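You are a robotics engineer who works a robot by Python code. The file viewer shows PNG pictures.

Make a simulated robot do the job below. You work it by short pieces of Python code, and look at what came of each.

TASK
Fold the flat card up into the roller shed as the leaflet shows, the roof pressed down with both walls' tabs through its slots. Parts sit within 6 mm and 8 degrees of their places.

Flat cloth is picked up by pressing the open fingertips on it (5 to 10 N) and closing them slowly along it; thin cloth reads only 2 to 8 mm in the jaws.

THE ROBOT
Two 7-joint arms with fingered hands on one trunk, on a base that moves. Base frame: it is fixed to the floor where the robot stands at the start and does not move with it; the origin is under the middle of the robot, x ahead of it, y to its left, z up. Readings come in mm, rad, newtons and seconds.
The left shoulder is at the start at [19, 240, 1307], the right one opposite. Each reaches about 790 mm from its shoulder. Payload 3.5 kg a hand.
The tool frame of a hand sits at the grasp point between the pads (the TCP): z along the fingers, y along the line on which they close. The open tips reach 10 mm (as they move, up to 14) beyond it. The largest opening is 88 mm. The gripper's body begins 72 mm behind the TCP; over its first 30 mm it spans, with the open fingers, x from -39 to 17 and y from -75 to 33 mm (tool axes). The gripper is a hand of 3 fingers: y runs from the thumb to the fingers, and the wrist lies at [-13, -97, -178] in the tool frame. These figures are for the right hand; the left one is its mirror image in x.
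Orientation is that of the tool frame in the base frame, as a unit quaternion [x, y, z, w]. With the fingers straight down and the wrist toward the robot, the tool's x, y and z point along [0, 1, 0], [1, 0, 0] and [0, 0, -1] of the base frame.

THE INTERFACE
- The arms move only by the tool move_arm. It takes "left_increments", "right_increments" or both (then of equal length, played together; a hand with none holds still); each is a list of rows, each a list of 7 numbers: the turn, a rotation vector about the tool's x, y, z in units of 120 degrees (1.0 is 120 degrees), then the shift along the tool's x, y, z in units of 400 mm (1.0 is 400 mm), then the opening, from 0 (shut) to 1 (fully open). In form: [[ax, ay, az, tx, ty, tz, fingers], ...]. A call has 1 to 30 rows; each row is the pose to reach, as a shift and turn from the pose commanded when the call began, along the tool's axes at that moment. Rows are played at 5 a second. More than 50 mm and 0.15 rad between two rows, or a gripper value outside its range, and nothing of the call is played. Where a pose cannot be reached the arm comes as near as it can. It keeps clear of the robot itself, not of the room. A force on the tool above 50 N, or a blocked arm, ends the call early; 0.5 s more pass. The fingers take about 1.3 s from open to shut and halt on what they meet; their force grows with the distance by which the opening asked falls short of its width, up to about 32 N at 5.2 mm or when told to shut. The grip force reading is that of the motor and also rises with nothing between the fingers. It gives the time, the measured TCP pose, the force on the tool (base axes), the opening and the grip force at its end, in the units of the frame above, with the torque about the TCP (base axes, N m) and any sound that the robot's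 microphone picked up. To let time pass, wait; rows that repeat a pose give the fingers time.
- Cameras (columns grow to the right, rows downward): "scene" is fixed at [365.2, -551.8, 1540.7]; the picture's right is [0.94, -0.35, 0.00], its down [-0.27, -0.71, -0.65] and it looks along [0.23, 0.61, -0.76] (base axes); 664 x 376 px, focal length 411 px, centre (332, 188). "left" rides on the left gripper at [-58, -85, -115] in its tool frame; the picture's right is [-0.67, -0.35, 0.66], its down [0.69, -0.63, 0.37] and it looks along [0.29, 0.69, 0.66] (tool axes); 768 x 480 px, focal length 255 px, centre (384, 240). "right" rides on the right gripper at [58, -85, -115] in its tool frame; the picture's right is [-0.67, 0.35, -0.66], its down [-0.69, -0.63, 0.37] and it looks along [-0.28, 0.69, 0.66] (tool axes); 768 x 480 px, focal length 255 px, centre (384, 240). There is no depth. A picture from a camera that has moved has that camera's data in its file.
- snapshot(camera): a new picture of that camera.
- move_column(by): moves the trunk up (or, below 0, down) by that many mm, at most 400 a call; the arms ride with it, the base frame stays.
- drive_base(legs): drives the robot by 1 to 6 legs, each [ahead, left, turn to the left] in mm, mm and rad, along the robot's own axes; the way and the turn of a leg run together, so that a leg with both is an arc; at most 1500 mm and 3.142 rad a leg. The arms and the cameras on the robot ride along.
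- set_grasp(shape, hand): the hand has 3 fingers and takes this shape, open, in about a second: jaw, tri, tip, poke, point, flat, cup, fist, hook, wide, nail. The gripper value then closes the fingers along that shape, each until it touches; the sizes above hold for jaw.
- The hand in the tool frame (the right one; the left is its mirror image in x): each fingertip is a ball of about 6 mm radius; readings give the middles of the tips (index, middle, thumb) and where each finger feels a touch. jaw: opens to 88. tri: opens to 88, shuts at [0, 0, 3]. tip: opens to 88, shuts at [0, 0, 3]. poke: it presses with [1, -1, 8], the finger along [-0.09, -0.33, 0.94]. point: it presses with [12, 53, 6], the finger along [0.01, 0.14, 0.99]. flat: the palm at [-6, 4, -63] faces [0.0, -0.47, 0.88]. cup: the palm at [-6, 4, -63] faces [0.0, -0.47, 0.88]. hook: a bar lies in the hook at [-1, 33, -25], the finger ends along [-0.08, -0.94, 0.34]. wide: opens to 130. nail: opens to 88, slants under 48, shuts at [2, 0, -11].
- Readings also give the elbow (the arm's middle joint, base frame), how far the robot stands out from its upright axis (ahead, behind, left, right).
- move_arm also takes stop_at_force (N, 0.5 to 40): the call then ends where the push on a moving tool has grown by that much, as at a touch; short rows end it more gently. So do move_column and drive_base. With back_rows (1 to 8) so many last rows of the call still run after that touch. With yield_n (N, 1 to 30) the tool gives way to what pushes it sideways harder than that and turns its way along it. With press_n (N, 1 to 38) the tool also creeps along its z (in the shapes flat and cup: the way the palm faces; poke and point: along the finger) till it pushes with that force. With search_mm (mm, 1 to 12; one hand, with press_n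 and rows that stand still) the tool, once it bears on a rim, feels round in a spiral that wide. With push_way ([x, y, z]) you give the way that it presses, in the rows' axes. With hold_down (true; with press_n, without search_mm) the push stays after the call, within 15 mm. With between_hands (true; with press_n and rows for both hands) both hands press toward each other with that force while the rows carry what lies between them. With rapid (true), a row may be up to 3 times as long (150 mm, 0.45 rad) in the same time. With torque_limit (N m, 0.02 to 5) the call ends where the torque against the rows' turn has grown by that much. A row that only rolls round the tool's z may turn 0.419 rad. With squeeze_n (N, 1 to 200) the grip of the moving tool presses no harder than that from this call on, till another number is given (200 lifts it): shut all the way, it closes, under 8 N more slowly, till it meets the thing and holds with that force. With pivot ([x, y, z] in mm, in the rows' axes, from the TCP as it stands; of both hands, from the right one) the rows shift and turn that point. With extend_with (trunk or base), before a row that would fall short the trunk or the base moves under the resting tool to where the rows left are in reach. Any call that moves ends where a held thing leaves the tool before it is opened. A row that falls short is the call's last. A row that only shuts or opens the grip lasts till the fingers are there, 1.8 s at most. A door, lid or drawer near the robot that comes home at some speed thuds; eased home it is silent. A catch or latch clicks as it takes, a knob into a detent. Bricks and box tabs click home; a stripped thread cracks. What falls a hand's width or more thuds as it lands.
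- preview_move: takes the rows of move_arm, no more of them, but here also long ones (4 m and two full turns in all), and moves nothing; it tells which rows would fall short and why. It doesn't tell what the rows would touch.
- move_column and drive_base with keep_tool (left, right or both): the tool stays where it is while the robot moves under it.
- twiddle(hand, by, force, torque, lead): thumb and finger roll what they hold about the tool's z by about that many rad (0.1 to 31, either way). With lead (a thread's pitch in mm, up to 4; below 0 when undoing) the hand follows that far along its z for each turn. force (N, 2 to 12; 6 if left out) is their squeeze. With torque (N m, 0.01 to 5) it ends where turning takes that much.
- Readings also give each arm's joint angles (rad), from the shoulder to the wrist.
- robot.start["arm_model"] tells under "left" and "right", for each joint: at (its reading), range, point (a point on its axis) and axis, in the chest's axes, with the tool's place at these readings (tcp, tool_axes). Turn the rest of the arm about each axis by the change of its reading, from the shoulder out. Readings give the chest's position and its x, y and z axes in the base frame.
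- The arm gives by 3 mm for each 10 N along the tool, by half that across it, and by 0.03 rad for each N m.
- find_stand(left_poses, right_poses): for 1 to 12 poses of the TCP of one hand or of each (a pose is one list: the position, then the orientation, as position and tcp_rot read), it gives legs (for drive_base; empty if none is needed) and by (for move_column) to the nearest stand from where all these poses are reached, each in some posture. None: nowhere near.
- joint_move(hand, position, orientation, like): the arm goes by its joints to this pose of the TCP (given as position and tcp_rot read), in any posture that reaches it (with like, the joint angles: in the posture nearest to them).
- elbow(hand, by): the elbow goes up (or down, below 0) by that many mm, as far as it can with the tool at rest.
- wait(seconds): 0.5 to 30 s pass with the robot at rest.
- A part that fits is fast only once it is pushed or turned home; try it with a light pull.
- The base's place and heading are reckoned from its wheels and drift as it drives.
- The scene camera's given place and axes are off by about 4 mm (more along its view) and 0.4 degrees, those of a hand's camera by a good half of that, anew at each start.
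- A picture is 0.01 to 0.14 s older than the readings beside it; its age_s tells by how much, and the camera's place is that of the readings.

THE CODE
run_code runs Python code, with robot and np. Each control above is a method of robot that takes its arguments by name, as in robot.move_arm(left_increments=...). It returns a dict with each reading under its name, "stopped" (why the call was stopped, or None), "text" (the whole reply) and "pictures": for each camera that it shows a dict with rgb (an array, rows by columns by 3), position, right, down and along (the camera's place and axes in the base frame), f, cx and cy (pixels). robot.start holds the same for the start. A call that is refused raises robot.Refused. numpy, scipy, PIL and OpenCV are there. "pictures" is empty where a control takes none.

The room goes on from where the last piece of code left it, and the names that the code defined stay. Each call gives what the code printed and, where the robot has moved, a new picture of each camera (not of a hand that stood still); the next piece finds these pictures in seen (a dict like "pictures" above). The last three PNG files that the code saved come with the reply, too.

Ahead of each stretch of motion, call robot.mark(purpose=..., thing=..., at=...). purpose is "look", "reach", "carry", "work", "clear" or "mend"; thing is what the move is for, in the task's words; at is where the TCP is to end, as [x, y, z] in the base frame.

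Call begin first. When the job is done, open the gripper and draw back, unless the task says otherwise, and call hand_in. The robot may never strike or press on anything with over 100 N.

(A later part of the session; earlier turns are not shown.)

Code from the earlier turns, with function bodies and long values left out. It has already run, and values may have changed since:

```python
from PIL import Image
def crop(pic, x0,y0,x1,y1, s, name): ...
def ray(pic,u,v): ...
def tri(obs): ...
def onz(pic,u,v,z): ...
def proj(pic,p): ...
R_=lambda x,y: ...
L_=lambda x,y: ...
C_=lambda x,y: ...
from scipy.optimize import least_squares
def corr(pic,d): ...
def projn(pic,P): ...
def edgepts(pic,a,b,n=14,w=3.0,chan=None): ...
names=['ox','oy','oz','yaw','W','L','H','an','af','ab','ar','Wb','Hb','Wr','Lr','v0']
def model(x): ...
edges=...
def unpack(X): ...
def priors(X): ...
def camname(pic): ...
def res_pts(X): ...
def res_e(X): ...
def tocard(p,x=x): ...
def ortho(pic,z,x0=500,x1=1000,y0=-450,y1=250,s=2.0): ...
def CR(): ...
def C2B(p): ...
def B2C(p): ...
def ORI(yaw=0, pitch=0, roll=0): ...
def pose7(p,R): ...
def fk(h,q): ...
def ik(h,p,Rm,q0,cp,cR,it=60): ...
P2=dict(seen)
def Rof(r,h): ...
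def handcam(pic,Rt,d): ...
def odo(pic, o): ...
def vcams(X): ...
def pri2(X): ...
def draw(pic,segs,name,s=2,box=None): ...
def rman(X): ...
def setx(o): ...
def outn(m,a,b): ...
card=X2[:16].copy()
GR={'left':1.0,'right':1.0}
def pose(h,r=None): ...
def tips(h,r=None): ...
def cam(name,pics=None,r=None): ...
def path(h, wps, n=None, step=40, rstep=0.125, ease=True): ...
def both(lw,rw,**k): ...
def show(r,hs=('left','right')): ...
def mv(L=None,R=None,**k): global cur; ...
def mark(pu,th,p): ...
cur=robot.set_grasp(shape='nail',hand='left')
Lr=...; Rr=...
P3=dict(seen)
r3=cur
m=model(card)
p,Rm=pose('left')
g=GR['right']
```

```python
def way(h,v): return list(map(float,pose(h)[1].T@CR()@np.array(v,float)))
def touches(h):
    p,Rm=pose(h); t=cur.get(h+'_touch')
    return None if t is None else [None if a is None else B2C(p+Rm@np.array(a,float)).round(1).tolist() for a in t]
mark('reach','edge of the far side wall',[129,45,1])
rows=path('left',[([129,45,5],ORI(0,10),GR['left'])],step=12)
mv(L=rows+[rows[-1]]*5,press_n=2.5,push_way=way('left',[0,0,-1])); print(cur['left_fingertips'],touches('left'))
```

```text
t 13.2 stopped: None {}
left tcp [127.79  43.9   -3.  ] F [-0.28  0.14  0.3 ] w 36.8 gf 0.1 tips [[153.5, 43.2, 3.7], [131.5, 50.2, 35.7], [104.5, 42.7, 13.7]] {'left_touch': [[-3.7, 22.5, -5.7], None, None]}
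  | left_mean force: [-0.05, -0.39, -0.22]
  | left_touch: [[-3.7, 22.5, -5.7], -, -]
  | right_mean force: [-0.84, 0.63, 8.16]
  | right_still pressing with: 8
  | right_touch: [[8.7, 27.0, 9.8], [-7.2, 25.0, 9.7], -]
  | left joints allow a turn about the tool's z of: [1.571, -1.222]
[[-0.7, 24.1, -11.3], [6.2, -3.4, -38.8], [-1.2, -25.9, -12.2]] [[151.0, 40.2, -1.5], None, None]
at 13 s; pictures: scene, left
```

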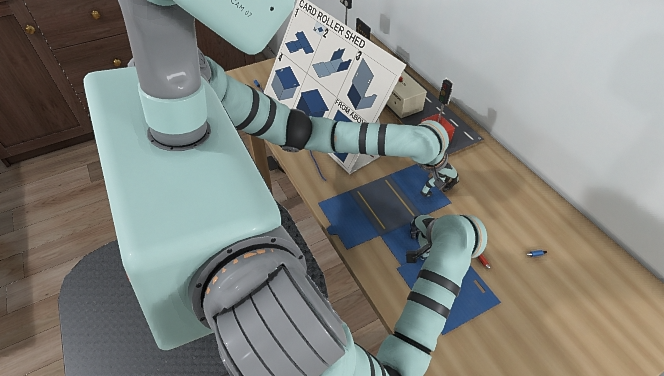

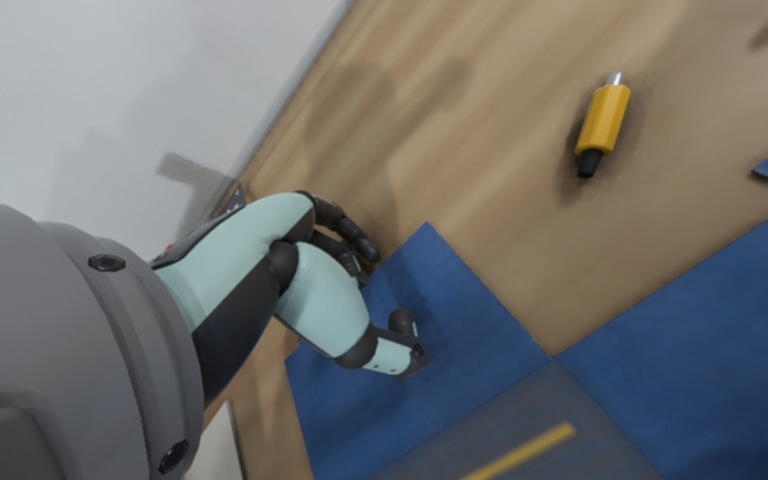

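```python
def lin(h,d,n,g=None):
    v=np.array(way(h,d))/400; g=GR[h] if g is None else g
    return [[0,0,0]+list(map(float,v*(i+1)/n))+[g] for i in range(n)]
mark('work','get the nail under the far side wall',[119,44,-3])
rows=[[0,0,0,0,0,0,GR['left']]]*2+lin('left',[-9,0,0],7)
mv(L=rows+[rows[-1]]*2,press_n=2.5,push_way=way('left',[0,0,-1]),stop_at_force=7); print(cur['left_fingertips'],touches('left'))
crop(seen['left'],330,190,480,330,8,'a.png')
```

```text
t 15.9 stopped: None {}
left tcp [120.95  44.8   -2.5 ] F [3.08 1.91 1.9 ] w 37.9 gf 0.1 tips [[146.9, 44.2, 3.4], [124.5, 51.1, 36.3], [98.3, 45.1, 13.8]] {'left_touch': [[0.2, 22.1, -5.2], None, None]}
  | left_mean force: [3.86, 0.87, 2.53]
  | left_touch: [[0.2, 22.1, -5.2], -, -]
  | right_mean force: [-1.28, -0.05, 8.48]
  | right_still pressing with: 8
  | right_touch: [[7.9, 27.1, 9.6], [-7.4, 23.7, 10.0], [2.1, -29.0, 10.0]]
  | left joints allow a turn about the tool's z of: [1.571, -1.222]
[[-0.7, 24.5, -10.4], [6.2, -3.4, -38.8], [0.3, -25.2, -12.0]] [[143.6, 45.1, -1.3], None, None]
at 16 s; pictures: scene, left, a.png
```

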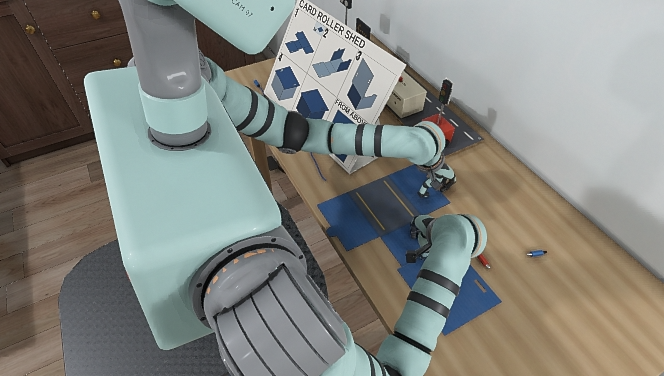

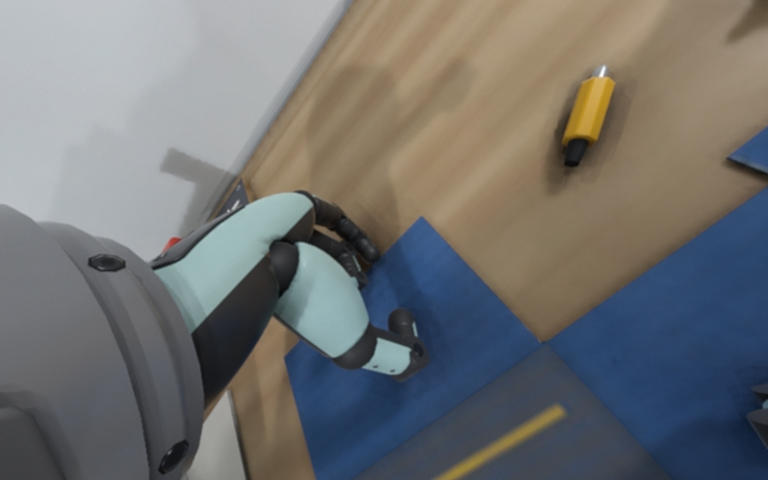

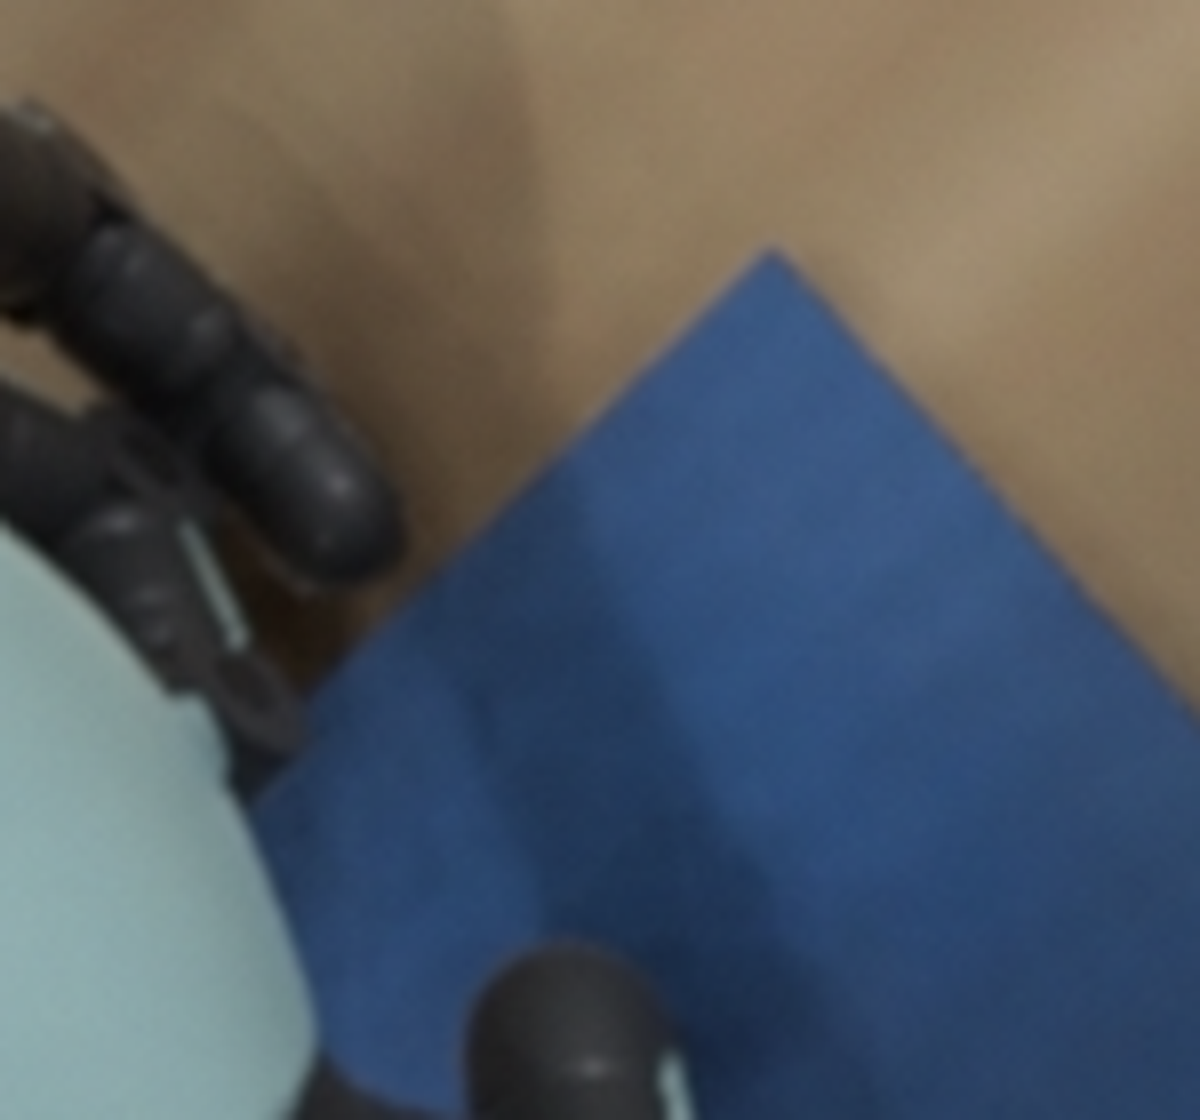

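```python
def snap(*ns):
    out={}
    for n in ns: out[n]=robot.snapshot(camera=n)['pictures'][n]
    return out
P4=dict(seen); P4.update(snap('right')); r4=cur
def fitcard(cs_,x0,free=(0,1,3),es=edges,ws=(8,4,3),verbose=True):
    x=x0.copy(); free=list(free)
    for w in ws:
        m=model(x);E=[]
        for pic in cs_:
            for a,b in es:
                if min((m[a]-pic['position'])@pic['along'],(m[b]-pic['position'])@pic['along'])<20: continue
                A,B=projn(pic,[m[a],m[b]]); e=edgepts(pic,A,B,n=30,w=w if pic['f']<300 else min(w,4))
                if len(e)>3:E.append((pic,a,b,e))
        def rs(z):
            y=x.copy();y[free]=z;m=model(y);r=[]
            for pic,a,b,e in E:
                A,B=projn(pic,[m[a],m[b]]);t=(B-A)/np.linalg.norm(B-A);r.append((e-A)@[-t[1],t[0]])
            return np.concatenate(r)
        s=least_squares(rs,x[free],loss='cauchy',f_scale=w/4,x_scale=[1 if i not in(3,7,8,9,10) else .01 for i in free]);x[free]=s.x
    if verbose: print({names[i]:round(float(x[i]*(57.3 if i in(3,7,8,9,10) else 1)),2) for i in free},'n',len(s.fun),'med',round(float(np.median(np.abs(s.fun))),2))
    return x
print(card[:3],card[3]*57.3)
for n in ('left','right','scene'):
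    print(n); fitcard([cam(n,P3,r3)],card); y=fitcard([cam(n,P4,r4)],card)
y=fitcard([cam(n,P4,r4) for n in('left','right','scene')],card,free=(0,1,3,8))
m=model(y); draw(cam('left',P4),[(m[a],m[b]) for a,b in edges],'a.png',s=2);draw(cam('right',P4),[(m[a],m[b]) for a,b in edges],'b.png',s=2)
print([tocard(C2B(t),y) for t in tips('left')])
```

```text
[709.   -93.53 762.  ] 7.560883674727787
left
{'ox': 709.47, 'oy': -91.89, 'yaw': 7.52} n 110 med 0.27
{'ox': 706.82, 'oy': -93.42, 'yaw': 8.71} n 96 med 0.11
right
{'ox': 709.84, 'oy': -87.69, 'yaw': 7.81} n 185 med 0.25
{'ox': 707.59, 'oy': -90.68, 'yaw': 8.85} n 168 med 0.23
scene
{'ox': 709.51, 'oy': -92.73, 'yaw': 7.65} n 277 med 0.08
{'ox': 707.6, 'oy': -94.21, 'yaw': 8.73} n 278 med 0.08
{'ox': 707.27, 'oy': -92.61, 'yaw': 8.26, 'af': 0.15} n 542 med 0.59
[array([149.01,  41.25,   3.37]), array([126.68,  48.42,  36.27]), array([100.4 ,  42.71,  13.79])]
at 16 s; pictures: a.png, b.png
```

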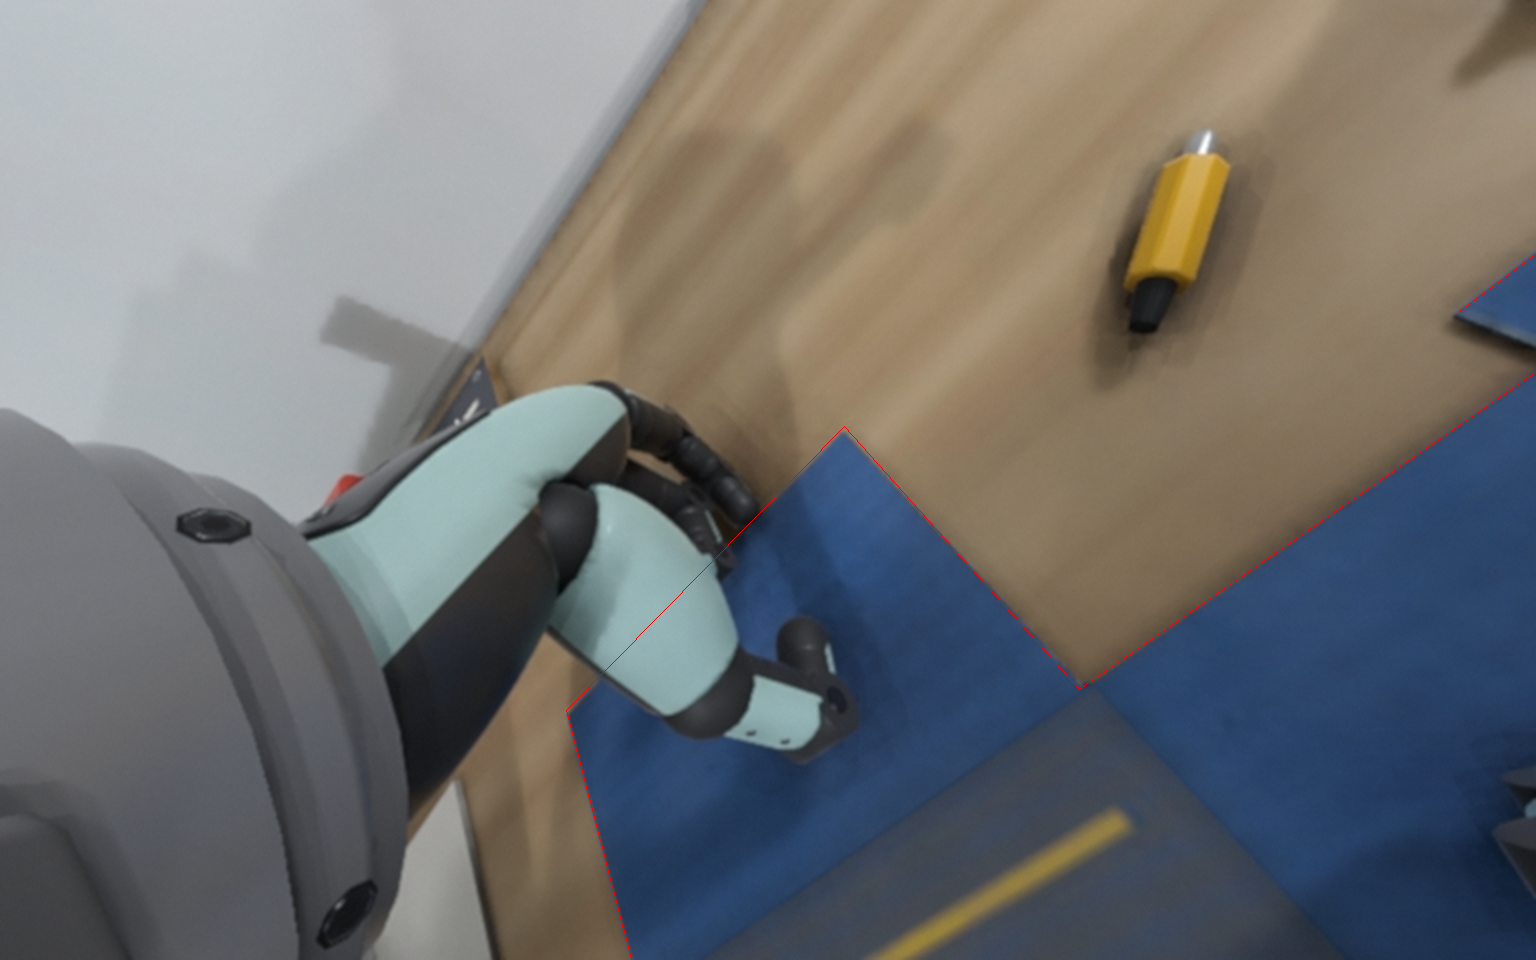

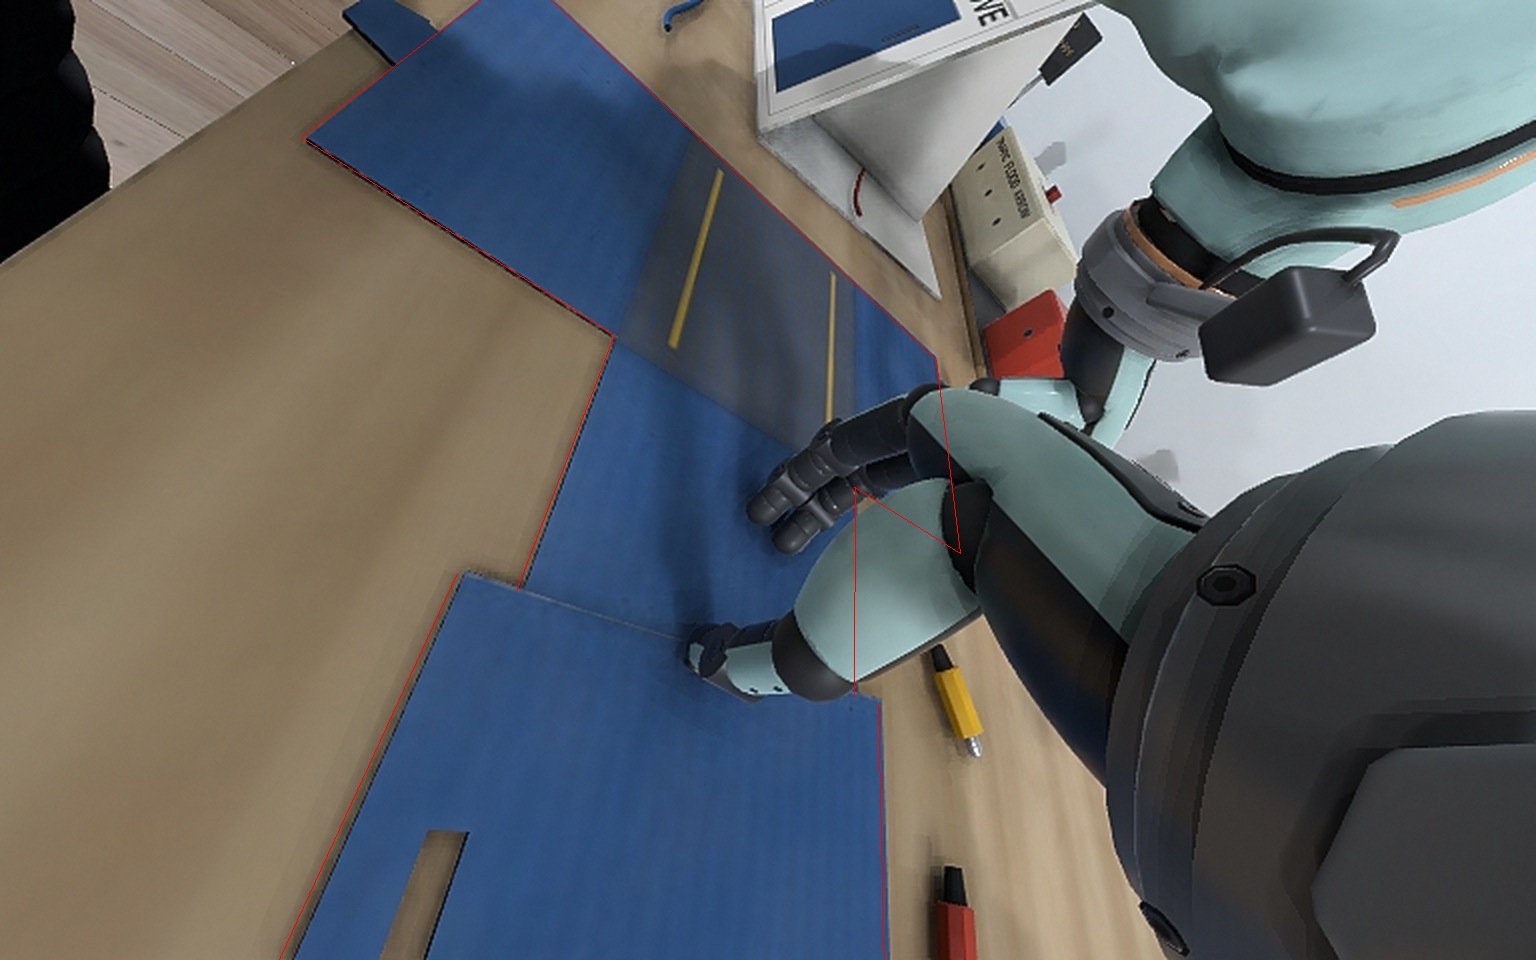

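```python
card[0],card[1],card[3]=706.9,-94.2,np.radians(8.7)
mark('work','hold the card down',B2C(pose('right')[0]))
g=GR['right']; mv(R=[[0,0,0,0,0,0,g]]*6,press_n=16,hold_down=True)
print(tips('left'),cur['left_wrist_force'])
mark('work','lift the far side wall',B2C(pose('left')[0])+[-2,0,17])
rows=[[0,0,0]+list(np.array(way('left',[-(84.6-np.sqrt(84.6**2-z*z)),0,z]))/400)+[GR['left']] for z in (1,2.5,4.5,7,9.5,12,14.5,17)]
rows=[list(map(float,a)) for a in rows]
mv(L=rows,press_n=2,push_way=way('left',[-1,0,0])); print(cur['left_fingertips'],touches('left'))
crop(seen['left'],300,150,560,380,5,'a.png')
```

```text
t 17.3 stopped: None {}
right tcp [  0.18 -64.27   9.  ] F [-1.37 -1.   15.9 ] w 39.0 gf 0.1 tips [[4.7, -38.9, 6.0], [18.8, -44.3, 6.3], [-9.1, -88.4, 5.3]] {'right_touch': [[8.9, 25.8, 10.2], [-7.2, 23.6, 10.2], [4.1, -29.7, 10.7]]}
  | left_mean force: [4.38, 2.21, 1.2]
  | left_touch: [[1.5, 20.2, -5.6], -, -]
  | right_mean force: [-1.42, -0.92, 15.38]
  | right_still pressing with: 16
  | right_touch: [[8.9, 25.8, 10.2], [-7.2, 23.6, 10.2], [4.1, -29.7, 10.7]]
  | right joints allow a turn about the tool's z of: [1.047, -1.92]
[[149.53  41.46   3.29]
 [127.39  49.2   36.37]
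 [101.07  43.69  13.89]] [4.8, 2.6, 1.3]
t 19.4 stopped: None {}
left tcp [123.87  43.26  14.8 ] F [-0.24 -0.27  1.  ] w 35.7 gf 0.1 tips [[147.7, 41.2, 21.1], [127.6, 49.5, 53.6], [101.2, 44.1, 31.1]] {}
  | right_still pressing with: 16
  | right_touch: [[8.4, 27.7, 10.7], [-8.6, 26.7, 10.6], [3.5, -29.7, 9.8]]
  | left joints allow a turn about the tool's z of: [1.571, -1.222]
[[-1.6, 22.3, -10.5], [6.2, -3.4, -38.8], [0.3, -25.2, -12.0]] None
at 19 s; pictures: scene, left, a.png
```

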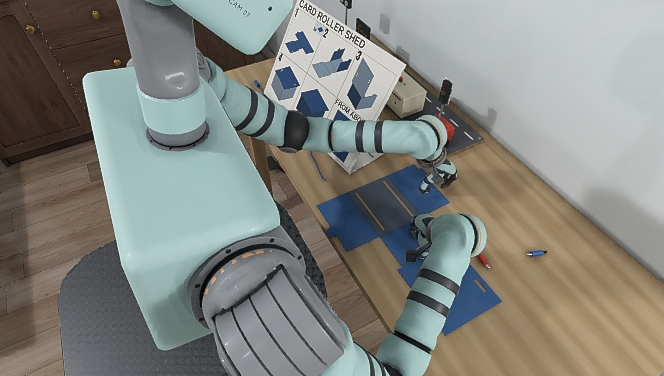

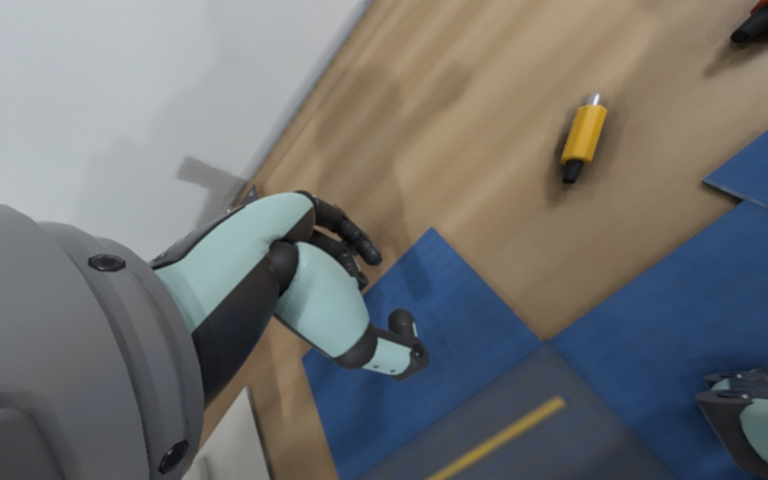

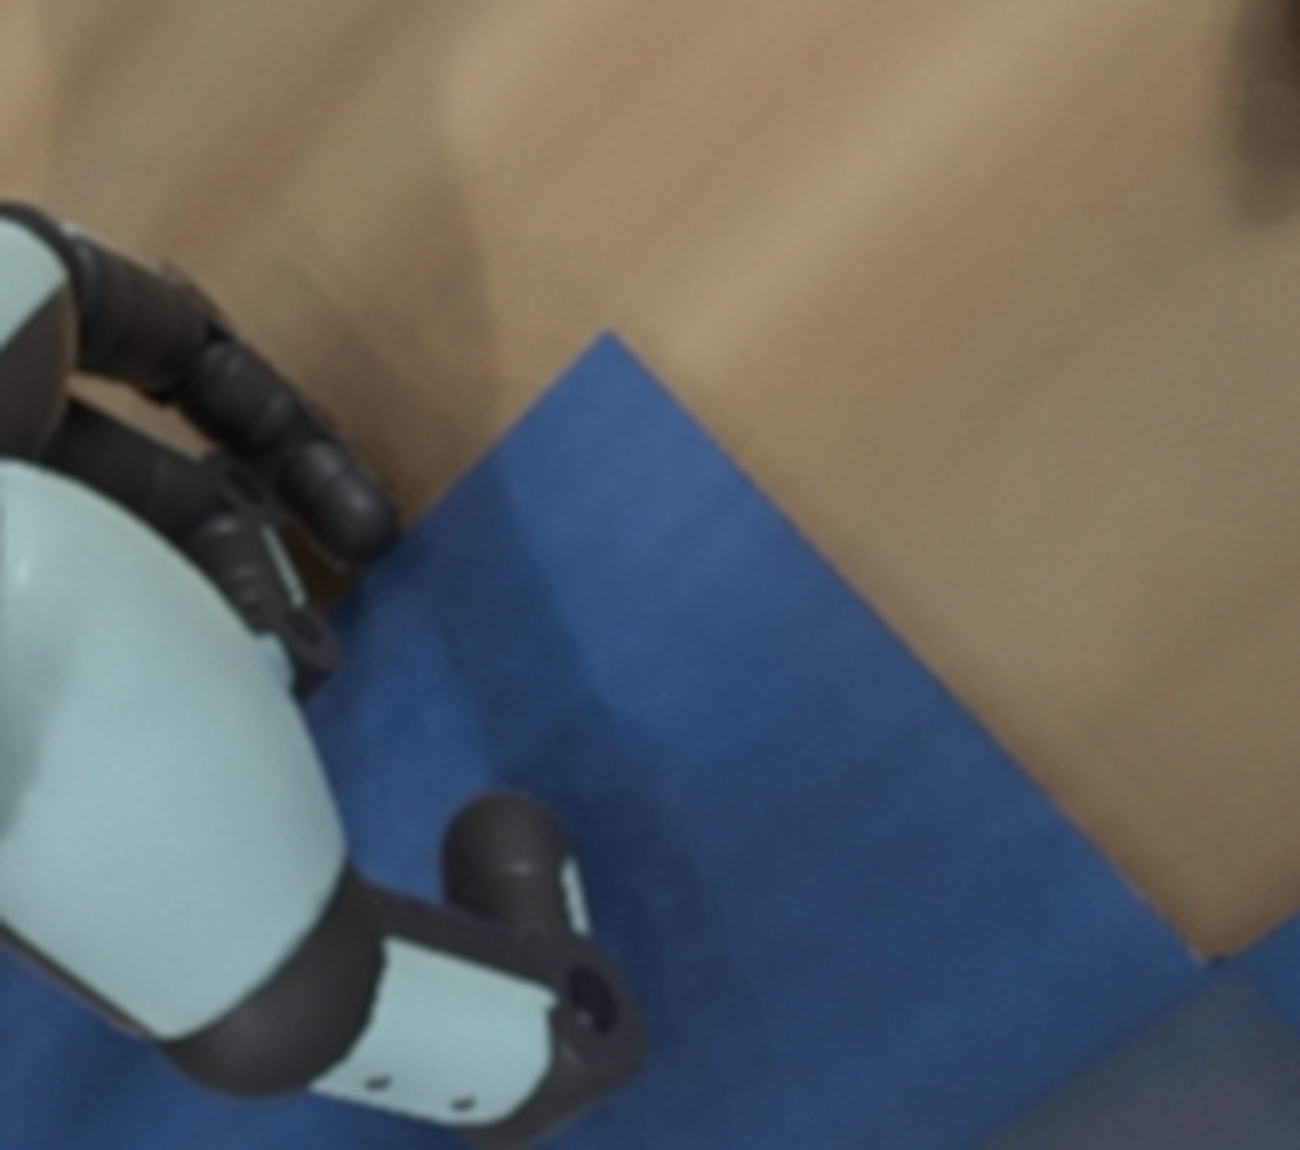

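```python
P5=dict(seen); P5.update(snap('right')); r5=cur
print(cur['pictures'].keys())
for n in ('left','right','scene'):
    y=fitcard([cam(n,P5,r5)],card,free=(0,1,3,8),ws=(12,8,4,3))
crop(P5['left'],330,190,480,330,8,'a.png'); crop(P4['left'],330,190,480,330,8,'b.png'); crop(P5['right'],380,110,540,250,8,'c.png')
```

```text
dict_keys([])
{'ox': 707.3, 'oy': -94.62, 'yaw': 9.17, 'af': 0.64} n 106 med 0.17
{'ox': 706.87, 'oy': -90.12, 'yaw': 9.25, 'af': 0.58} n 167 med 0.21
{'ox': 706.84, 'oy': -94.34, 'yaw': 9.13, 'af': 0.01} n 279 med 0.07
at 19 s; pictures: a.png, b.png, c.png
```

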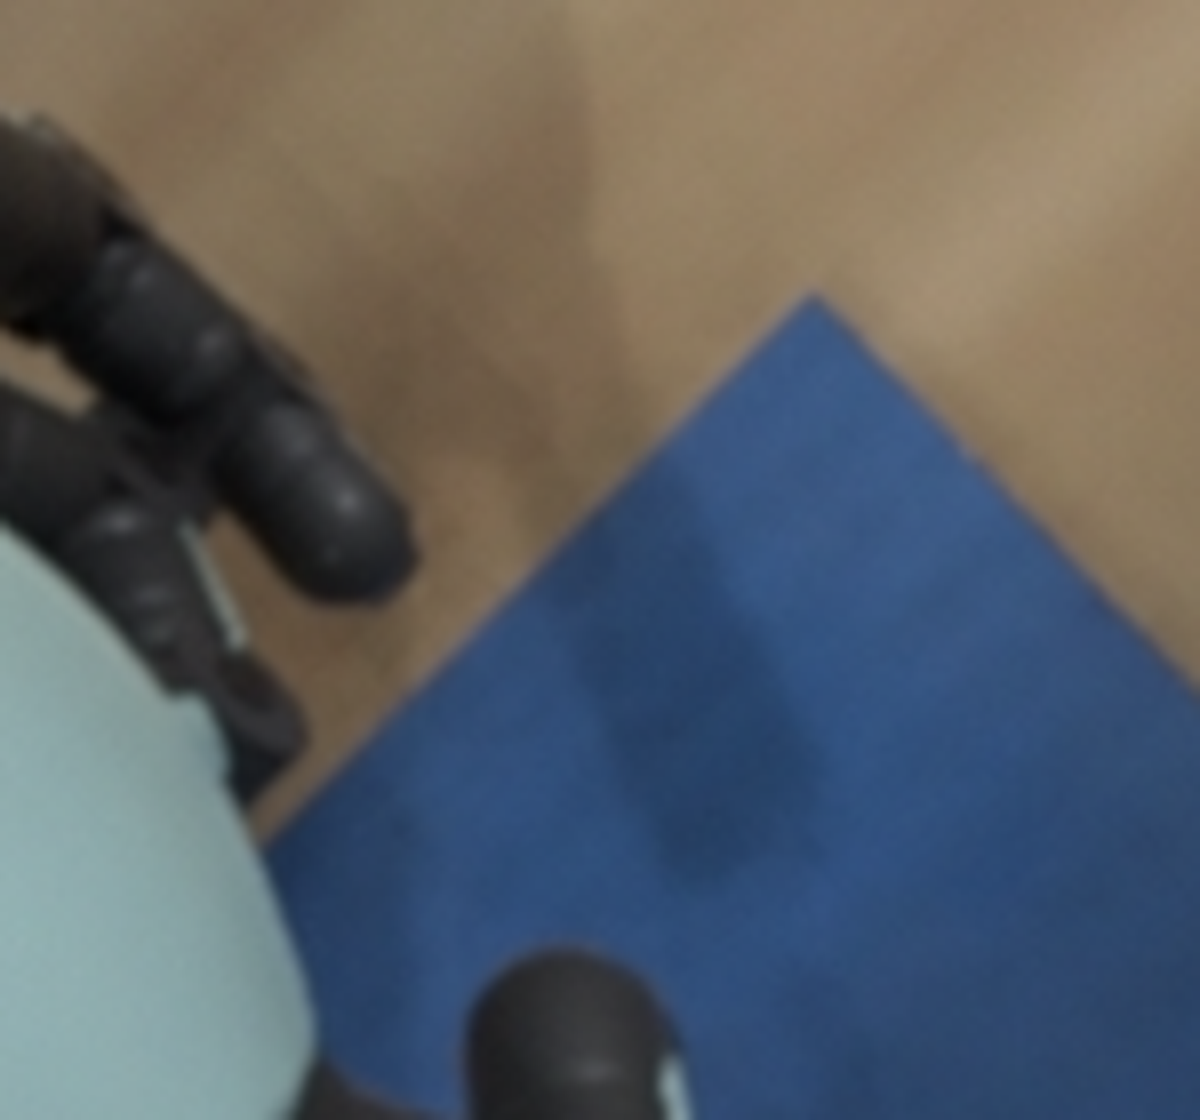

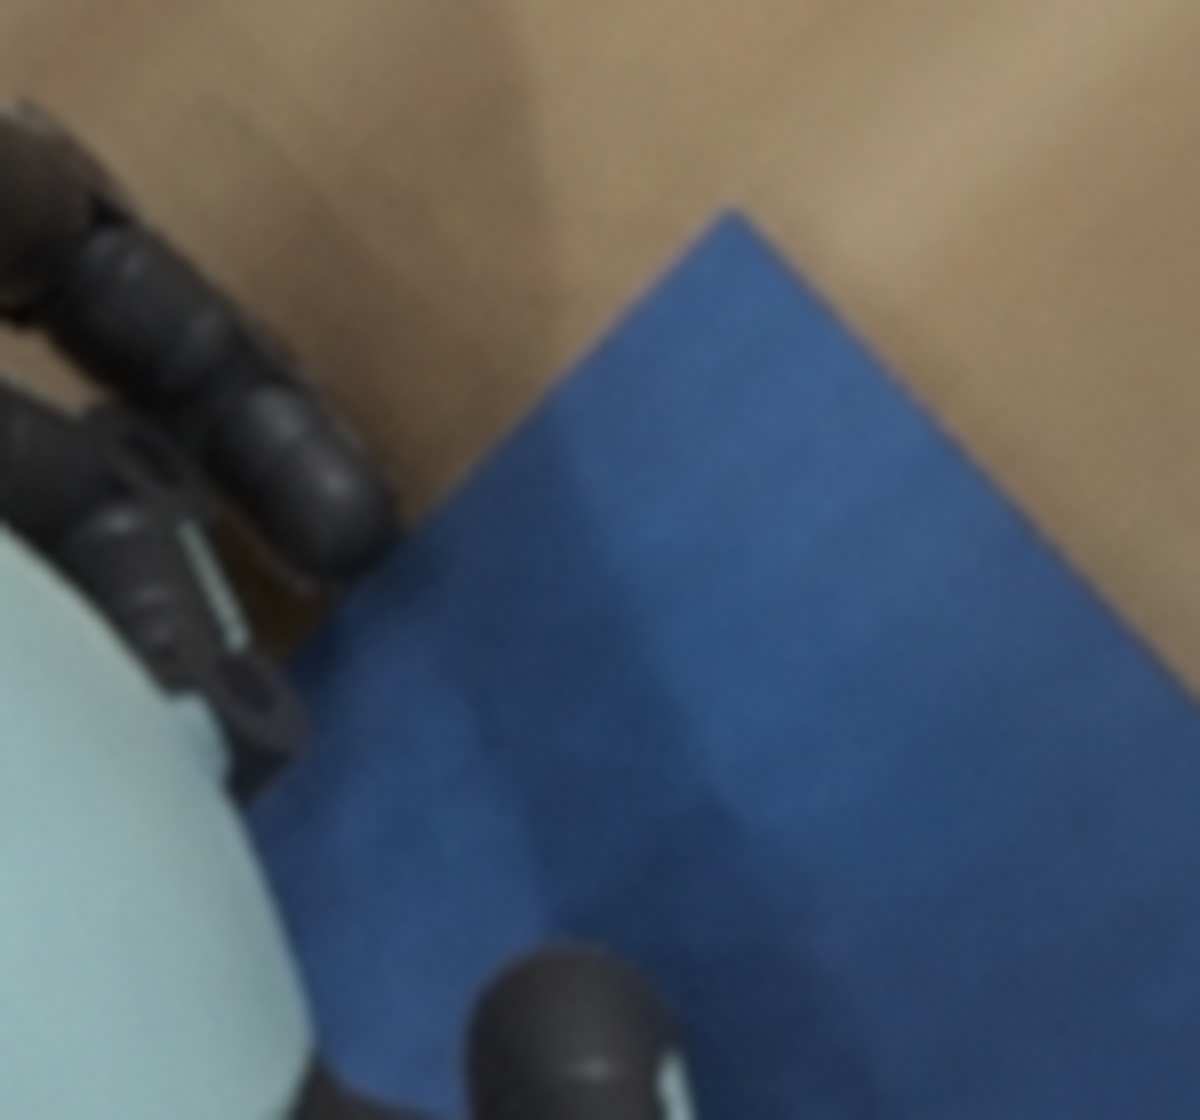

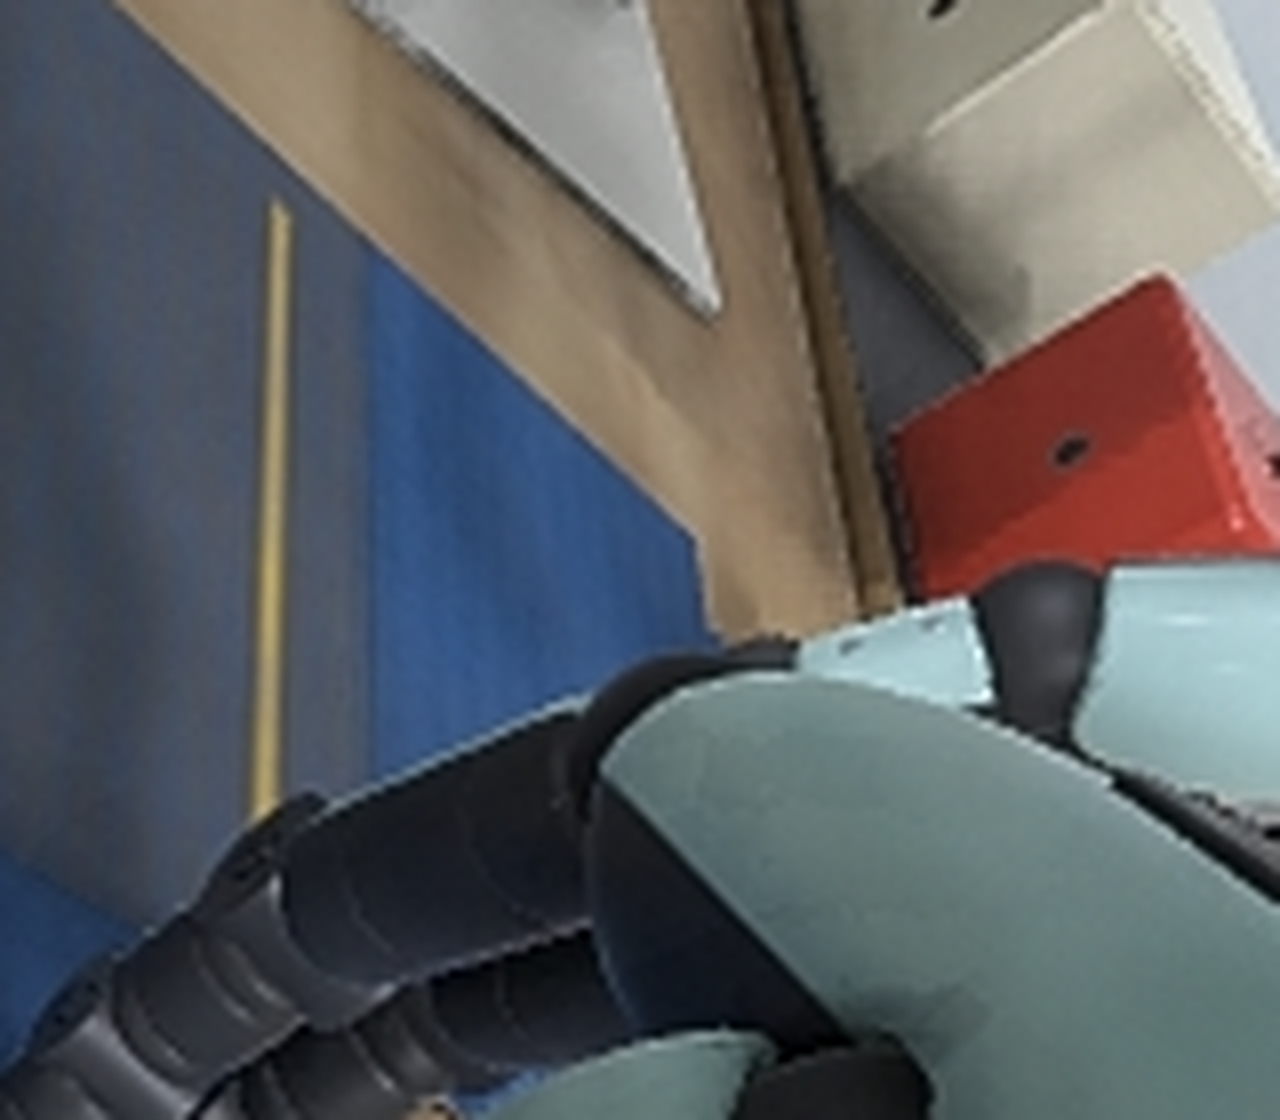

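```python
def enh(pic,box,s,gm=0.55):
    a=np.clip(255*(pic['rgb']/255.)**gm,0,255).astype(np.uint8)
    return Image.fromarray(a).crop(box).resize(((box[2]-box[0])*s,(box[3]-box[1])*s),Image.BICUBIC)
def tile(ims,name,cols=2):
    w=max(i.size[0] for i in ims);h=max(i.size[1] for i in ims);rows=(len(ims)+cols-1)//cols
    o=Image.new('RGB',(w*cols,h*rows))
    for k,i in enumerate(ims):o.paste(i,((k%cols)*w,(k//cols)*h))
    o.save(name)
tile([enh(P2['right'],(310,335,370,395),11),enh(P2['right'],(378,205,438,265),11),enh(P5['right'],(332,300,392,360),11),enh(P5['right'],(365,225,425,285),11)],'a.png')
tile([enh(P5['left'],(340,215,400,275),11),enh(P3['left'],(340,215,400,275),11),enh(P2['left'],(410,345,470,405),11),enh(P5['left'],(378,300,438,360),11)],'b.png')
enh(P5['left'],(660,340,768,480),8).save('c.png')
```

```text
at 19 s; pictures: a.png, b.png, c.png
```

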